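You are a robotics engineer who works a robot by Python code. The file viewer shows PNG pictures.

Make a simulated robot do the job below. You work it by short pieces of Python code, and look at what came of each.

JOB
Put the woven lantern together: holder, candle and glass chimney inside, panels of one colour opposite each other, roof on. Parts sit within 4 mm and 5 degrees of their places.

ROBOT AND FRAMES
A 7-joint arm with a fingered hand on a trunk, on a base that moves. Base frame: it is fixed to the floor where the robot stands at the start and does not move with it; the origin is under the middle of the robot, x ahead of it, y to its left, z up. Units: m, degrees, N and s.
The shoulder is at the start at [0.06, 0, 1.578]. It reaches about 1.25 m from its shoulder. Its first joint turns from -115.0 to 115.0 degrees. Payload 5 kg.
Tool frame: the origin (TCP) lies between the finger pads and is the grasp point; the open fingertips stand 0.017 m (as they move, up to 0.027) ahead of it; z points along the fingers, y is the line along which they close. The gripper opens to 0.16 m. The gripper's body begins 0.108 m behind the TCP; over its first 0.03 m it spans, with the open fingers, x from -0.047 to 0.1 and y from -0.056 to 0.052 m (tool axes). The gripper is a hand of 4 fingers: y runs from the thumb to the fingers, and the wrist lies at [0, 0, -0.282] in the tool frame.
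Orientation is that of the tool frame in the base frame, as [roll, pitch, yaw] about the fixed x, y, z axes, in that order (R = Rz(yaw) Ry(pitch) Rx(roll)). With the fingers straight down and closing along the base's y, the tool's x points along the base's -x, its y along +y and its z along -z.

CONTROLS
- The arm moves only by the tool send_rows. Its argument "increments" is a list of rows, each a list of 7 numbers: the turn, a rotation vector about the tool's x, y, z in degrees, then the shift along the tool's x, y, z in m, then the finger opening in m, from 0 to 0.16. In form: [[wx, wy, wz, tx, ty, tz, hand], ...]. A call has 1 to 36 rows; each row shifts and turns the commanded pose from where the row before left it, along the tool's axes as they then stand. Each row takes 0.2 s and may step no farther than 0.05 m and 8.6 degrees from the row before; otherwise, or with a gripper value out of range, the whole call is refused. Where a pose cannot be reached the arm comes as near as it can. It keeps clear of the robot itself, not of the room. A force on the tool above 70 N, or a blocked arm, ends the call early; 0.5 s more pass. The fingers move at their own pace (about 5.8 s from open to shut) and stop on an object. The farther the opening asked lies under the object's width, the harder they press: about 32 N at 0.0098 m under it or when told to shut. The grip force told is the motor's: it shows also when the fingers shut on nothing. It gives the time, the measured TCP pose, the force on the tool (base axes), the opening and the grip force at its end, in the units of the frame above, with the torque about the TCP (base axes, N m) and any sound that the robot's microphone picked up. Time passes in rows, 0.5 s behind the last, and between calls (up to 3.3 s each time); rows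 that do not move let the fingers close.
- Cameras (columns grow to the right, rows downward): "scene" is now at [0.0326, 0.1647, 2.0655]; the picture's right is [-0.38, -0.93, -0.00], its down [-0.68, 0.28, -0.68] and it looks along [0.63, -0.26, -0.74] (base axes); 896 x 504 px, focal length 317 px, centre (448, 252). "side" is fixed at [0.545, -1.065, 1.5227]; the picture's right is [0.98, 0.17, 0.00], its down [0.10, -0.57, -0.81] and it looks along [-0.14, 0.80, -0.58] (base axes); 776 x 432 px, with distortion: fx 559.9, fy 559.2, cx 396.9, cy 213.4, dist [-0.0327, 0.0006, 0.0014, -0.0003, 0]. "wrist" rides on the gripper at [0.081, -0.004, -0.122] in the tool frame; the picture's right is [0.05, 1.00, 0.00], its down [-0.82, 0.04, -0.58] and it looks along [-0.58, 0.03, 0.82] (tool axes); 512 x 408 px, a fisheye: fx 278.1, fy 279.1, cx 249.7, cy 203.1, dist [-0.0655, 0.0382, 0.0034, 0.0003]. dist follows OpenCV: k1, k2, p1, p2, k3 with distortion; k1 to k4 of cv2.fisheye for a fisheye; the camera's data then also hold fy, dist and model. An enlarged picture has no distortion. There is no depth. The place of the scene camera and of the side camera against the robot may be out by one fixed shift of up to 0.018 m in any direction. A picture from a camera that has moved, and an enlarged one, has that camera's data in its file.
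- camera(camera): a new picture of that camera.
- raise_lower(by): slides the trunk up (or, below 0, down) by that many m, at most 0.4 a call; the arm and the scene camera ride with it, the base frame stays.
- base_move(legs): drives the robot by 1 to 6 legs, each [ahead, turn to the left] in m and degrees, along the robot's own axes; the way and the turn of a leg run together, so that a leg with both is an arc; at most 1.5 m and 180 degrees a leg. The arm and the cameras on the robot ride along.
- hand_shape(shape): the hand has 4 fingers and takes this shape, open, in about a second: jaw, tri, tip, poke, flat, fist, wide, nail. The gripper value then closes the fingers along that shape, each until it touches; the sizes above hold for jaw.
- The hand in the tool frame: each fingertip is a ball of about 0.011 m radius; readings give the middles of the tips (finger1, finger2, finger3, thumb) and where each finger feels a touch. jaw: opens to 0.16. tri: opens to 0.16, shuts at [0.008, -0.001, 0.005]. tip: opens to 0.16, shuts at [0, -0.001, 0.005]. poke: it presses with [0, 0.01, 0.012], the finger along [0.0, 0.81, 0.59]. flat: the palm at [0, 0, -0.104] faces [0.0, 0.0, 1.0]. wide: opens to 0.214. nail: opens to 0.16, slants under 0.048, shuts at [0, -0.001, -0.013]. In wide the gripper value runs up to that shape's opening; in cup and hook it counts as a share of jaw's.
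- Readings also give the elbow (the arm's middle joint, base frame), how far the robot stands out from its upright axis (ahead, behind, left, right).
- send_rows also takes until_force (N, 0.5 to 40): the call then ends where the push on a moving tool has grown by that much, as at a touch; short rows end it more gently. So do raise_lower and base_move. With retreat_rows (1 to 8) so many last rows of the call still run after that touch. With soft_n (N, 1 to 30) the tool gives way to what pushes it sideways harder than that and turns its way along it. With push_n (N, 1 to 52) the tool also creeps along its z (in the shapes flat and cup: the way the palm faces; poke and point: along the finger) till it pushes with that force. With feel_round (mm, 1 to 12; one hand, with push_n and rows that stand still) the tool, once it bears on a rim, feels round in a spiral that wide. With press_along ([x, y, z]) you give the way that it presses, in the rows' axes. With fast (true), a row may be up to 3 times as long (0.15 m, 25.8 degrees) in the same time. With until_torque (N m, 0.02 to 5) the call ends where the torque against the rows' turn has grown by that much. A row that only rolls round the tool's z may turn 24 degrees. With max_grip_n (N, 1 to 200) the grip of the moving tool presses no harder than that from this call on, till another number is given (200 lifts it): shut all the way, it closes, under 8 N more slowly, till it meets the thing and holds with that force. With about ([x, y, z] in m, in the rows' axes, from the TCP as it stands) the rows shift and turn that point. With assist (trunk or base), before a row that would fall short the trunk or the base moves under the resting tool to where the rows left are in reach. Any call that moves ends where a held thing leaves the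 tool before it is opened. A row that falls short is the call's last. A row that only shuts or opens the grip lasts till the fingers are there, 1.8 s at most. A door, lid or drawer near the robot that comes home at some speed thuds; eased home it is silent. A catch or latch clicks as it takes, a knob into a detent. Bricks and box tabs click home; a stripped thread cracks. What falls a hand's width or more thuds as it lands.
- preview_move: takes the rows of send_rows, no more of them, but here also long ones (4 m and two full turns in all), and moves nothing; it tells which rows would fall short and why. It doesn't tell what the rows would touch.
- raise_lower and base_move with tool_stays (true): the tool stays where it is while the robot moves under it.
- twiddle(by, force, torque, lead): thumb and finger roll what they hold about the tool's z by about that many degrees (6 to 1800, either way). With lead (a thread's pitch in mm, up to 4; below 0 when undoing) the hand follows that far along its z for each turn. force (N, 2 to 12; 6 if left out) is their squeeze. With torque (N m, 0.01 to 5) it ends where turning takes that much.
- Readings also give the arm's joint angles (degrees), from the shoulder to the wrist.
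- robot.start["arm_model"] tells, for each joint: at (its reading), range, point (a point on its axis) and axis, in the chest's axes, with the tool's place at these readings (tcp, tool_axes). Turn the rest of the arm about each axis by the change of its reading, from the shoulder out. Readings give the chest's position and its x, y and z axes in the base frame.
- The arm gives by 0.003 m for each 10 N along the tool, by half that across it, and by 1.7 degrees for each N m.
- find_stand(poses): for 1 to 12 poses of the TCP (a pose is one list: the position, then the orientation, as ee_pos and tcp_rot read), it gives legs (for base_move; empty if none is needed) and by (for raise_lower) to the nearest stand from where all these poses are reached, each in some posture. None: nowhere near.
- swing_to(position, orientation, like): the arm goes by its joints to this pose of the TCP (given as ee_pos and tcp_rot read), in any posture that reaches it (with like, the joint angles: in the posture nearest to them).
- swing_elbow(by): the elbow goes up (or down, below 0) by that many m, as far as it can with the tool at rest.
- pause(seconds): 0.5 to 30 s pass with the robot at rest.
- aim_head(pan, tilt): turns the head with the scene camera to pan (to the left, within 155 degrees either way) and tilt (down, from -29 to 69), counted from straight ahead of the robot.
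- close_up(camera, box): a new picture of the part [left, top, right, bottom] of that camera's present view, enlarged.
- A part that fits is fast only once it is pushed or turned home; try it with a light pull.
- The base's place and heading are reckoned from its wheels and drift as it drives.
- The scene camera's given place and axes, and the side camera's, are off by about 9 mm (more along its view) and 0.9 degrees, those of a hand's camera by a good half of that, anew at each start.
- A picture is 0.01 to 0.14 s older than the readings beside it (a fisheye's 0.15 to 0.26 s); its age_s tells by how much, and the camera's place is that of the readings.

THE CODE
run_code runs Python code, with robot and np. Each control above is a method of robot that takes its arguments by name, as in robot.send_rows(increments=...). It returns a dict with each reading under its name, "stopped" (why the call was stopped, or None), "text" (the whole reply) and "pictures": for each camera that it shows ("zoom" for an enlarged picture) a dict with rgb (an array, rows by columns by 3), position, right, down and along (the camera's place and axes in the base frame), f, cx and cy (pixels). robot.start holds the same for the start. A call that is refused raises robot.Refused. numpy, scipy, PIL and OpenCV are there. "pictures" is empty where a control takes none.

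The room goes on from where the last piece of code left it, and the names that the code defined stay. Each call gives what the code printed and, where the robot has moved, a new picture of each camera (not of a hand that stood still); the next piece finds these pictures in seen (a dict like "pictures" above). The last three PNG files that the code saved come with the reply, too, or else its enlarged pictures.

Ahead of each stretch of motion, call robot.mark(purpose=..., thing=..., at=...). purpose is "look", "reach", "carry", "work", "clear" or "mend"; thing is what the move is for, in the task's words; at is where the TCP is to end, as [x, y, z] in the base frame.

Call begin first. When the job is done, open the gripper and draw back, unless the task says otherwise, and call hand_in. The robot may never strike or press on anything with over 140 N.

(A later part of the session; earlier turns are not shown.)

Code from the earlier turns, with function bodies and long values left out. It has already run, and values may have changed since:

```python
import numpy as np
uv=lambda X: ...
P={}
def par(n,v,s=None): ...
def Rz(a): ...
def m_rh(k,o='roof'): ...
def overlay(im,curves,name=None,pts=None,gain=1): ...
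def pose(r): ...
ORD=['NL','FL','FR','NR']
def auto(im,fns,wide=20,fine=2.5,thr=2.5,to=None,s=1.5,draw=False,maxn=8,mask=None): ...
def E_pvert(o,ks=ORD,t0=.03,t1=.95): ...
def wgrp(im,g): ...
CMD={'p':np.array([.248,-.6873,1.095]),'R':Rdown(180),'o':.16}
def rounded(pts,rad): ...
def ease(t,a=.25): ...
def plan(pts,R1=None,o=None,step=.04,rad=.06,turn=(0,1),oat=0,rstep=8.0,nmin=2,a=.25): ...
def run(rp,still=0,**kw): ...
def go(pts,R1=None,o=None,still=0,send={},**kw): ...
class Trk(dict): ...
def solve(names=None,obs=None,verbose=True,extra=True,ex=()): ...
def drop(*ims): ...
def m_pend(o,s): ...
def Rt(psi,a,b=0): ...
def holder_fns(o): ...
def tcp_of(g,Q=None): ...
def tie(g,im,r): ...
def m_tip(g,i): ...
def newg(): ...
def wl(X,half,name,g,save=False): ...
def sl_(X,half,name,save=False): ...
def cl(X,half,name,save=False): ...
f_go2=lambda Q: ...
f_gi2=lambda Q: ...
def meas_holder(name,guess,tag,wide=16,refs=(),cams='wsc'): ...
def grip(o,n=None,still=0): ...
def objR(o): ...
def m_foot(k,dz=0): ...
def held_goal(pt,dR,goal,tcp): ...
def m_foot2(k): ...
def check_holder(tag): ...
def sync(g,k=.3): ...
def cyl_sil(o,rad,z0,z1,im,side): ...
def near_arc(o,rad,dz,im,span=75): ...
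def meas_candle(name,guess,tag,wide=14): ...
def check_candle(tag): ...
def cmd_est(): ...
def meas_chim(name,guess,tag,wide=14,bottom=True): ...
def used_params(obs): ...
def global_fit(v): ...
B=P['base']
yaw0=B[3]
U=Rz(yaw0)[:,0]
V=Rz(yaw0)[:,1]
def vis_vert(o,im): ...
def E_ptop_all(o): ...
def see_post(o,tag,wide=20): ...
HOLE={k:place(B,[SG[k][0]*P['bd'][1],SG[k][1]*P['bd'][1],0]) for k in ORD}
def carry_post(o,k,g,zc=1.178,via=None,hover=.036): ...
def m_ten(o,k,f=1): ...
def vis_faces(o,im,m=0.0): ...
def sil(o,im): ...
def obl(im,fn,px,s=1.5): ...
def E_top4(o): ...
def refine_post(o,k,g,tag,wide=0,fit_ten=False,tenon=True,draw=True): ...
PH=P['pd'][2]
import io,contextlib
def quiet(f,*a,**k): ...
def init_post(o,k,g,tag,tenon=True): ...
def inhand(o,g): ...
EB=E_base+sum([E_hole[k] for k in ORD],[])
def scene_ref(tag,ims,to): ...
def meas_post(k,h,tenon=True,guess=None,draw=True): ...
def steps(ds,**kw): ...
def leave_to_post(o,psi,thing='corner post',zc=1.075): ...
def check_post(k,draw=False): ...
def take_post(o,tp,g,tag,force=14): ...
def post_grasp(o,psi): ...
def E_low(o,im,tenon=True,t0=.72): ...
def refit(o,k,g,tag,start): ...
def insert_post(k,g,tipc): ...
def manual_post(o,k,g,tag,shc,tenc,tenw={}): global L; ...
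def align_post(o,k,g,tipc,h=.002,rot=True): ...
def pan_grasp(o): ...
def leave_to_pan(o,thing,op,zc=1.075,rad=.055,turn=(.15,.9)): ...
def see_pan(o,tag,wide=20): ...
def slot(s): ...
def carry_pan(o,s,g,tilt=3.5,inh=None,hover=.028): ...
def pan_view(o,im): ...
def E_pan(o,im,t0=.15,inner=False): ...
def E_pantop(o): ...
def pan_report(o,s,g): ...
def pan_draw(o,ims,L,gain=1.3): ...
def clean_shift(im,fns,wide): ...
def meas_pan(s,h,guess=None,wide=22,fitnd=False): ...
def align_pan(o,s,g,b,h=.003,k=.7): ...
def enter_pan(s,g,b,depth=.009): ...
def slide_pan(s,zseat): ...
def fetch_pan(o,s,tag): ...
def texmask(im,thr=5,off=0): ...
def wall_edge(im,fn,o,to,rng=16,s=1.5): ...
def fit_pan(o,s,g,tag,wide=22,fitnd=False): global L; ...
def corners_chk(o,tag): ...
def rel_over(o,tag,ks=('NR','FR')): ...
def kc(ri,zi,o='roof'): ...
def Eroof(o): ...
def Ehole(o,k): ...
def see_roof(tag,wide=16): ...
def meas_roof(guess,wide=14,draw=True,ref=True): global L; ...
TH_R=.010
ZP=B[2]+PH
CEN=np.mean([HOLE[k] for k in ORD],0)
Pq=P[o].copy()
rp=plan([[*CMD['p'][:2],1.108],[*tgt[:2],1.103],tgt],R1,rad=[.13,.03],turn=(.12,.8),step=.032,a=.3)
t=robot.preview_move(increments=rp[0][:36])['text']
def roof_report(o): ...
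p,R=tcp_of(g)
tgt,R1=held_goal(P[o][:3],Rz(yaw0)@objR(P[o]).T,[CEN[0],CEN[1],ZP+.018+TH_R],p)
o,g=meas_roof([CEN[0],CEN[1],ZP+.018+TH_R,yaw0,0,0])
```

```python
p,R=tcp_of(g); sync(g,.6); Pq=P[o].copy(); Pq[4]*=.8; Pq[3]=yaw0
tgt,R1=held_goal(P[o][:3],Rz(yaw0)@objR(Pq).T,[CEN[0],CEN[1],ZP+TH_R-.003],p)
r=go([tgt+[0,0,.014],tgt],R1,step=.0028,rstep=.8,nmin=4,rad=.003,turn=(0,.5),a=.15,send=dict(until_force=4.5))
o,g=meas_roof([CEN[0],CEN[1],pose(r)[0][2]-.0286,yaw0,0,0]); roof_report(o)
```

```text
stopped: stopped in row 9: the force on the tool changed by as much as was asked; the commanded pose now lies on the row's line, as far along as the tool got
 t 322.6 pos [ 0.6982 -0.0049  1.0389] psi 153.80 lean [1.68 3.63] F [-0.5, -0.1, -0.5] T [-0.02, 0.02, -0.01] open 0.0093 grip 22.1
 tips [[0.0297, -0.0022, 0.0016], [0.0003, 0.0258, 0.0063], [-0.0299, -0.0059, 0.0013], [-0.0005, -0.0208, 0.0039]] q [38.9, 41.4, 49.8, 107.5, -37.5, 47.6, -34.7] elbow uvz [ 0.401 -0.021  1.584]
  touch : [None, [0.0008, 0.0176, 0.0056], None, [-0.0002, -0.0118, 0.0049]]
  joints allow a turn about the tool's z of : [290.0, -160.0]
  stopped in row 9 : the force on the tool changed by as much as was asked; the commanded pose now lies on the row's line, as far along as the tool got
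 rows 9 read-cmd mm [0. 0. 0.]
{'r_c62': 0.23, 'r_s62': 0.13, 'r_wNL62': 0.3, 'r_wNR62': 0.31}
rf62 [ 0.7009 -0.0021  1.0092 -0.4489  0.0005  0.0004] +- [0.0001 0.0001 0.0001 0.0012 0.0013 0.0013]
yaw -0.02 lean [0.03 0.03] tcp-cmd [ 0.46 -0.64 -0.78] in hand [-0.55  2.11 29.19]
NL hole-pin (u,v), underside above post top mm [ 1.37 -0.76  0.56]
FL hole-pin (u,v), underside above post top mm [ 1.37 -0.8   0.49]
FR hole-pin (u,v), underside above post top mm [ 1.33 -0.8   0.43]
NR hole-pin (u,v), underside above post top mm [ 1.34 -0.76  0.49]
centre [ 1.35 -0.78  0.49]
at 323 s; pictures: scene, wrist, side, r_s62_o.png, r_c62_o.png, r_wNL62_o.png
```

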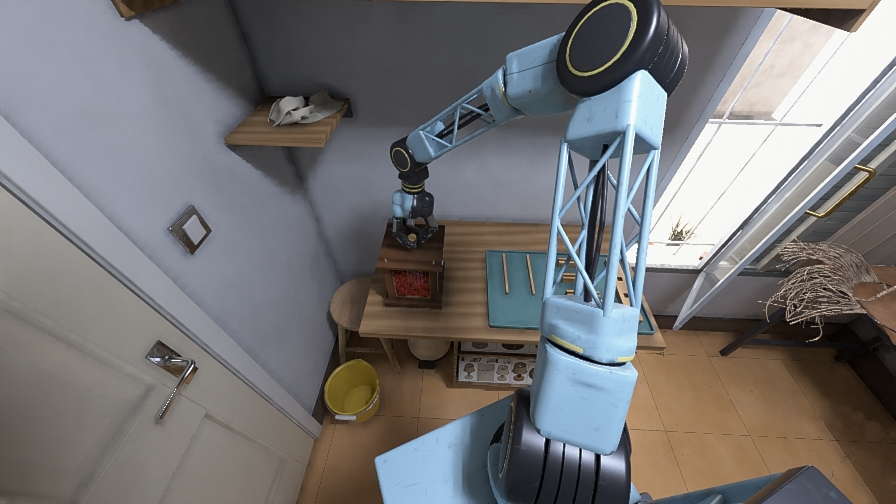

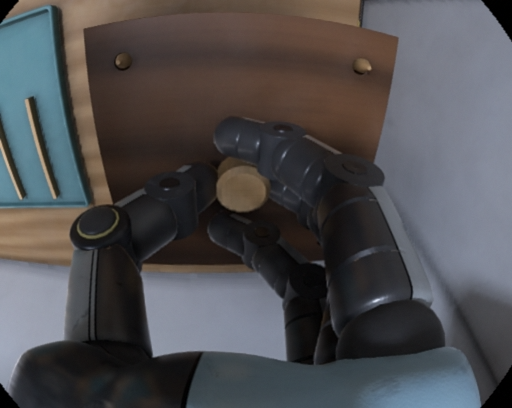

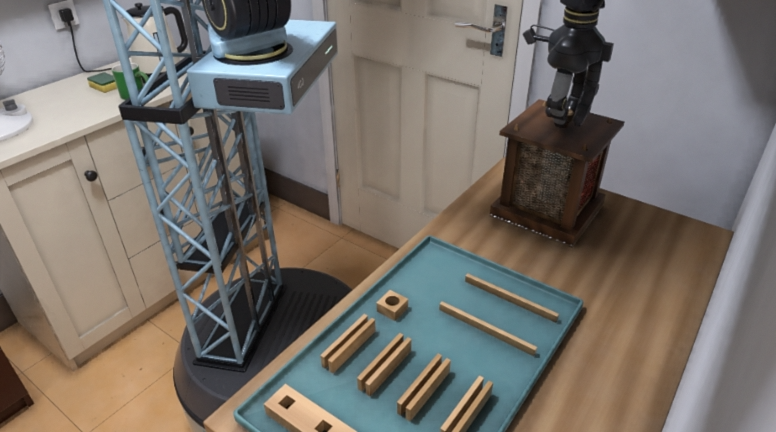

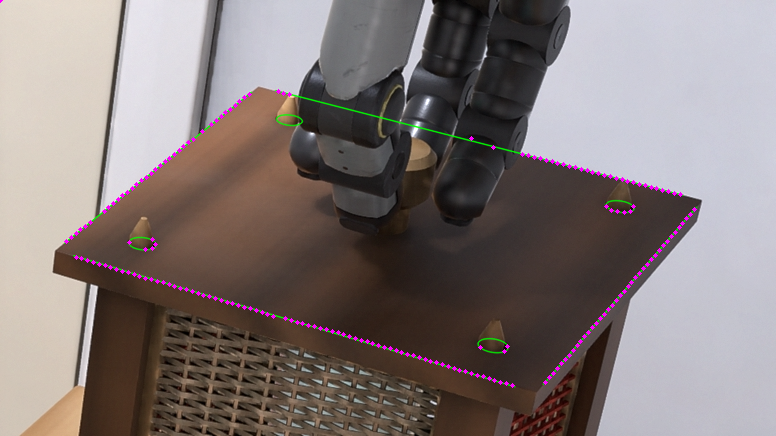

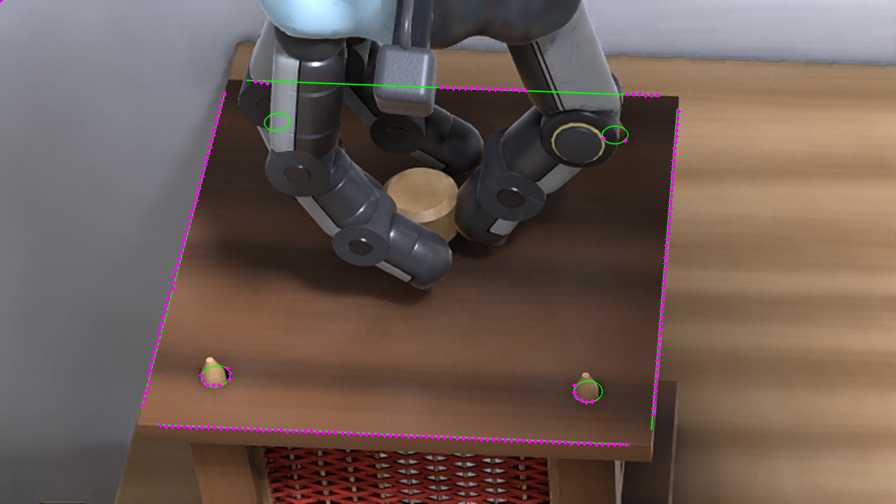

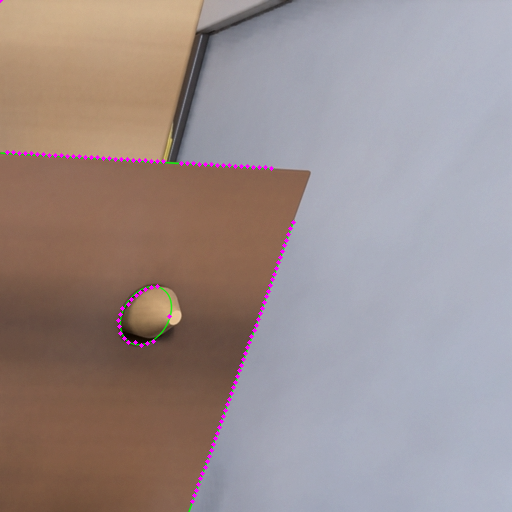

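```python
robot.mark(purpose='work',thing='roof',at=(CMD['p']-[0,0,.002]).tolist())
d0=-U*.0006+V*.0004
r=steps([[d0[0],d0[1],-.0005],[0,0,-.001],[0,0,-.001],[0,0,-.001]],until_force=5.5)
o,g=meas_roof([*P[o][:2],ZP+TH_R,yaw0,0,0],wide=8); roof_report(o)
```

```text
stopped: stopped in row 4: the force on the tool changed by as much as was asked; the commanded pose now lies on the row's line, as far along as the tool got
 t 324.0 pos [ 0.6977 -0.0044  1.0389] psi 153.80 lean [1.68 3.63] F [0.6, 0.2, -1.2] T [-0.04, 0.06, 0.01] open 0.0094 grip 21.7
 tips [[0.0297, -0.0022, 0.0016], [0.0003, 0.0258, 0.0063], [-0.0299, -0.0059, 0.0013], [-0.0005, -0.0208, 0.0039]] q [38.8, 41.3, 49.7, 107.5, -37.4, 47.5, -34.7] elbow uvz [ 0.401 -0.021  1.584]
  touch : [None, [-0.0005, 0.0175, 0.0058], None, [-0.0002, -0.0114, 0.0054]]
  joints allow a turn about the tool's z of : [290.0, -160.0]
  stopped in row 4 : the force on the tool changed by as much as was asked; the commanded pose now lies on the row's line, as far along as the tool got
 rows 4 read-cmd mm [0. 0. 0.]
{'r_c63': 0.23, 'r_s63': 0.18, 'r_wNL63': 0.26, 'r_wNR63': 0.32}
rf63 [ 0.7006 -0.0016  1.0091 -0.4463  0.0001 -0.0002] +- [0.0001 0.0001 0.0001 0.0012 0.0012 0.0013]
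yaw 0.13 lean [ 0.   -0.01] tcp-cmd [ 0.6  -0.65 -0.76] in hand [-0.57  2.07 29.22]
NL hole-pin (u,v), underside above post top mm [ 0.68 -0.7   0.46]
FL hole-pin (u,v), underside above post top mm [ 0.68 -0.38  0.49]
FR hole-pin (u,v), underside above post top mm [ 1.   -0.38  0.48]
NR hole-pin (u,v), underside above post top mm [ 1.   -0.7   0.45]
centre [ 0.84 -0.54  0.47]
at 324 s; pictures: scene, wrist, side, r_s63_o.png, r_c63_o.png, r_wNL63_o.png
```

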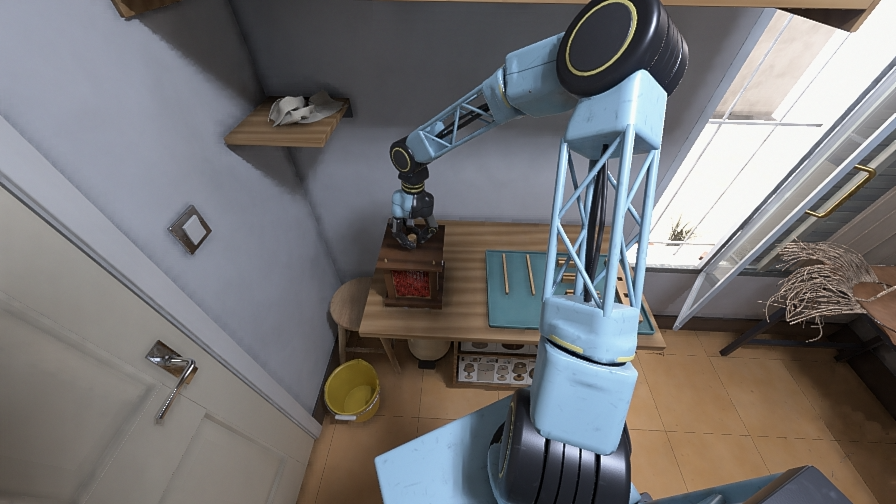

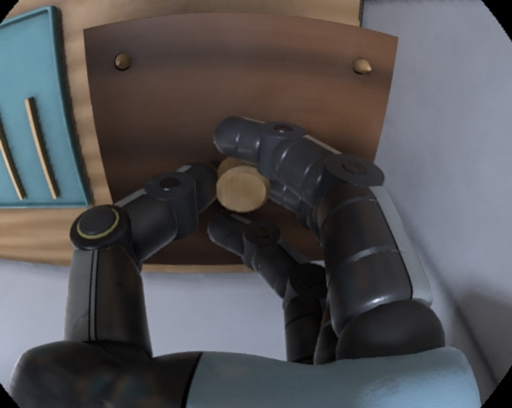

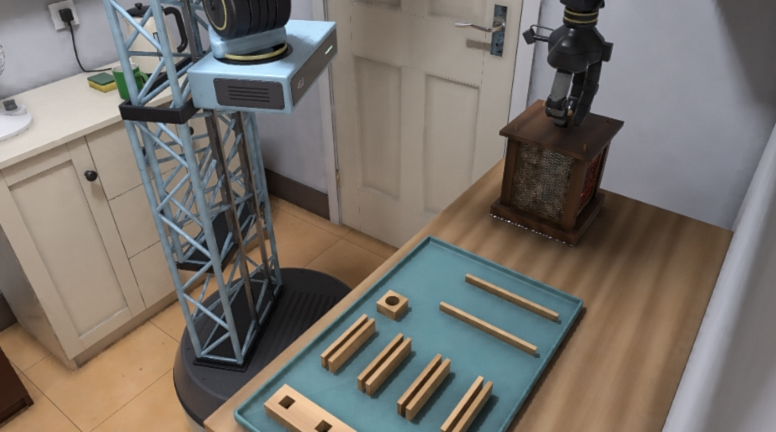

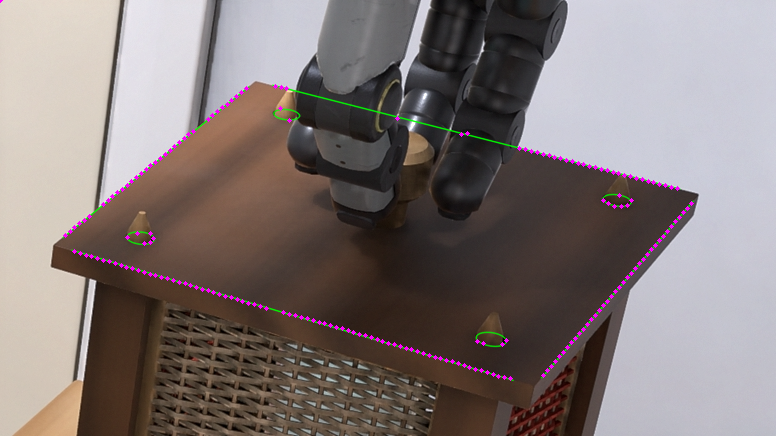

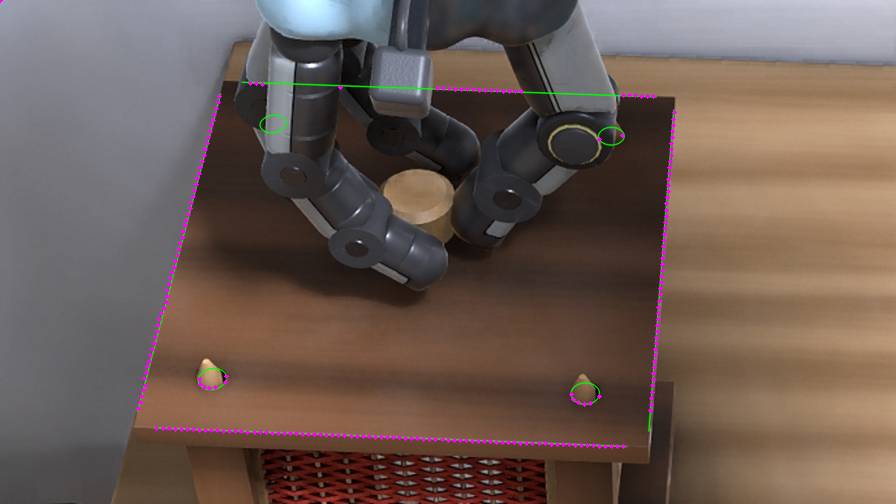

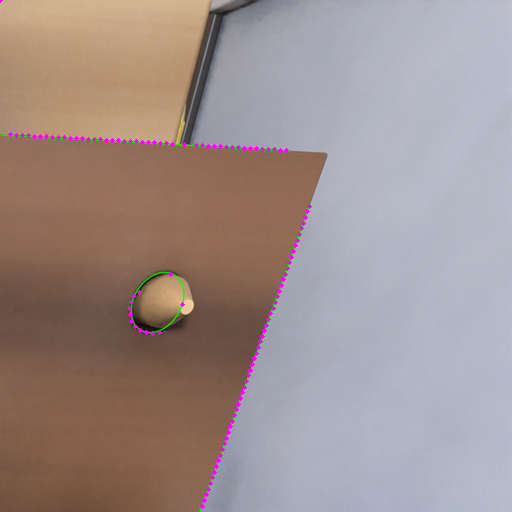

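```python
end=CMD['p']-U*.13-V*.13; end[2]=1.17
robot.mark(purpose='clear',thing='roof',at=end.tolist())
r=grip(.058)
tips=np.array(r['fingertips'])
if 'touch' in r or tips[:3,1].min()<.028 or tips[3,1]>-.03: print('wait'); 
else:
    CMD['p']=cmd_est()
    rp=plan([[*CMD['p'][:2],1.135],end],None,.08,rad=.055,oat=.1,step=.035,a=.3)
    t=robot.preview_move(increments=rp[0])['text']; print(len(rp[0]),t[:40])
    if t.startswith('every row'): r=run(rp,still=1)
```

```text
stopped: None
 t 326.1 pos [ 0.6989 -0.0037  1.0381] psi 153.80 lean [1.72 3.72] F [0.0, -0.5, -0.9] T [0.01, 0.02, -0.03] open 0.0599 grip 0.0
 tips [[0.0301, 0.0388, 0.0062], [0.0005, 0.0435, 0.0069], [-0.0307, 0.0393, 0.0064], [0.0002, -0.0432, 0.0031]] q [38.9, 41.3, 49.8, 107.7, -37.4, 47.3, -34.7] elbow uvz [ 0.401 -0.024  1.586]
  mean force : [0.28, -0.12, 0.06]
  joints allow a turn about the tool's z of : [290.0, -160.0]
11 every row is in reach
fingertips at the 
stopped: None
 t 328.8 pos [ 0.5235 -0.0652  1.1697] psi 153.90 lean [1.71 3.72] F [0.0, 0.5, 0.9] T [0.03, -0.05, 0.02] open 0.0792 grip 0.0
 tips [[0.0299, 0.0497, 0.0055], [-0.0002, 0.0494, 0.0071], [-0.0302, 0.0498, 0.0059], [-0.0002, -0.0524, 0.0043]] q [76.7, 15.8, 74.1, 126.0, -15.0, 49.1, -57.4] elbow uvz [ 0.179 -0.063  1.709]
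  joints allow a turn about the tool's z of : [240.0, -170.0]
 rows 12 read-cmd mm [-0.7 -0.  -0.3]
at 329 s; pictures: scene, wrist, side
```

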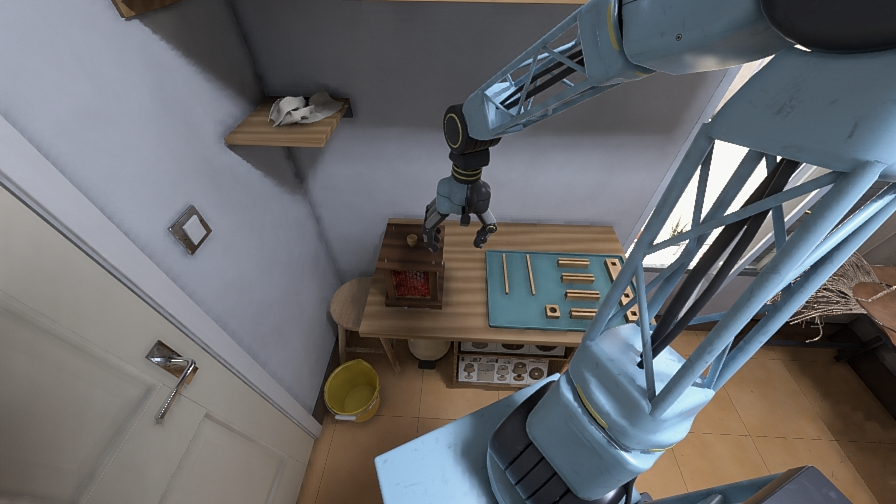

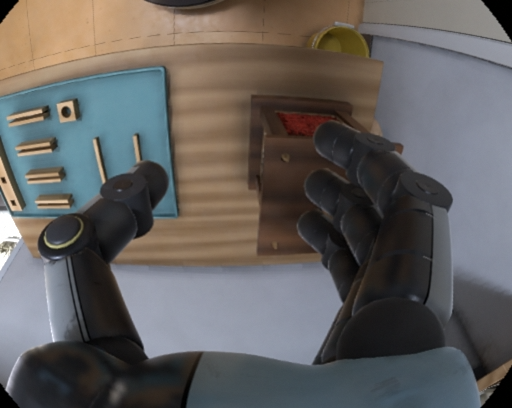

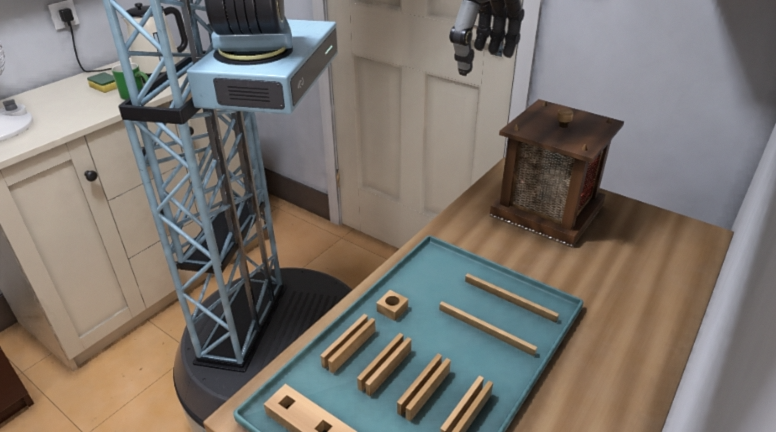

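```python
par('rfin',P[o],[1,1,1,.2,.2,.2]); sl_(P['rfin'][:3],.085,'f_s'); cl(P['rfin'][:3],.1,'f_c')
with contextlib.redirect_stdout(io.StringIO()):
    scene_ref('fin',['f_c'],[])
    for it in range(3):
        L=[]
        for im in ('f_s','f_c'): auto(im,Eroof('rfin'),wide=8 if it==0 else 0,to=L,fine=3)
        solve(['rfin'],L,extra=False,verbose=False)
print('yaw',np.degrees(P['rfin'][3]-yaw0).round(2),'lean',np.degrees(P['rfin'][4:]).round(2)); roof_report('rfin')
sl_(B[:3]+[0,0,.085],.16,'fa_s'); cl(B[:3]+[0,0,.085],.15,'fa_c')
for im in ('fa_s','fa_c'): overlay(im,[fn(P) for fn in Eroof('rfin')+list(EB)],gain=1.5)
sl_(B[:3]+[0,0,.07],.085,'fi_s'); overlay('fi_s',[np.array([B[:3],B[:3]+[0,0,.13]])],gain=1.8)
```

```text
yaw 0.05 lean [ 0.08 -0.08]
NL hole-pin (u,v), underside above post top mm [ 0.55 -0.7   0.36]
FL hole-pin (u,v), underside above post top mm [ 0.55 -0.58  0.55]
FR hole-pin (u,v), underside above post top mm [ 0.68 -0.57  0.35]
NR hole-pin (u,v), underside above post top mm [ 0.68 -0.7   0.15]
centre [ 0.61 -0.64  0.35]
at 329 s; pictures: fa_s_o.png, fa_c_o.png, fi_s_o.png
```

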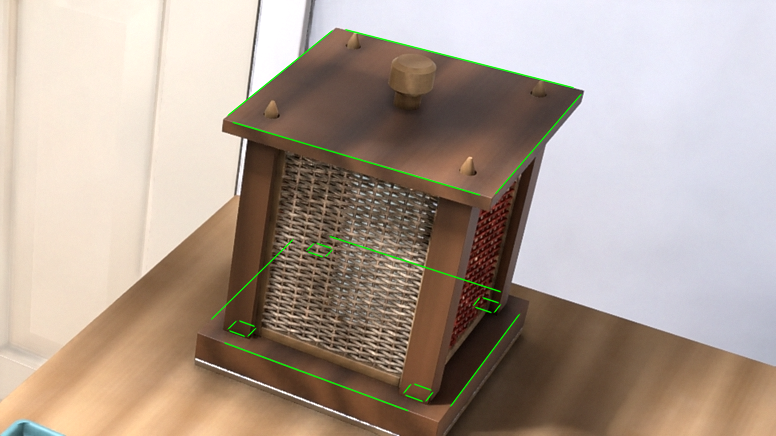

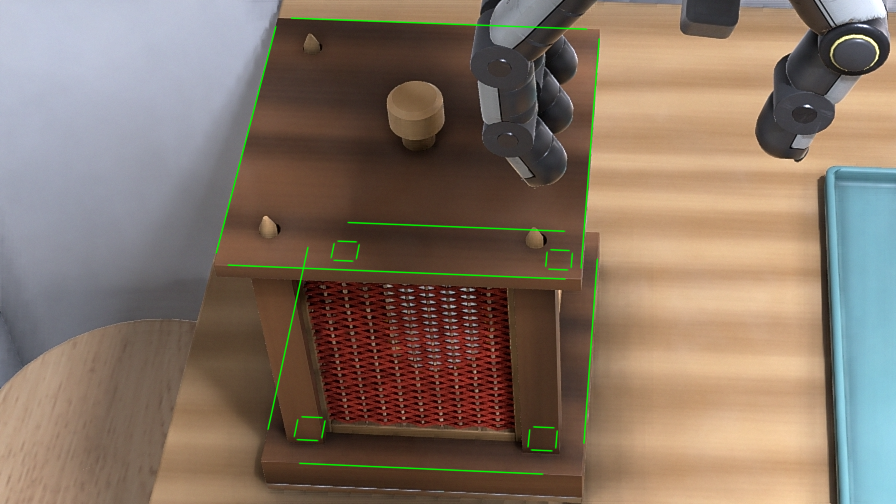

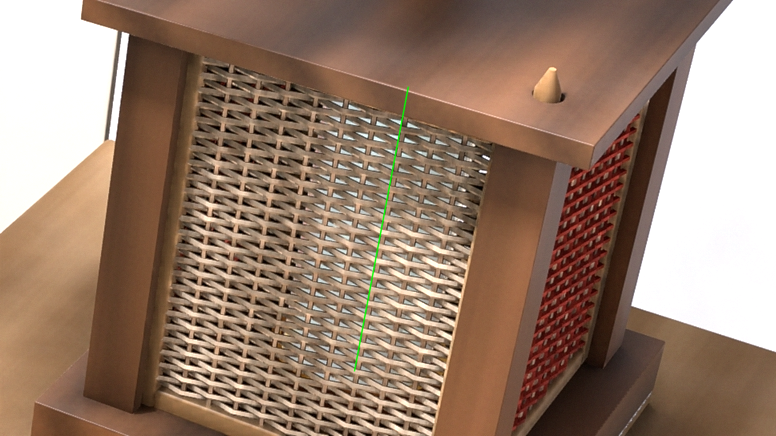

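Request:
hand_in()

```text
Handed in.
```

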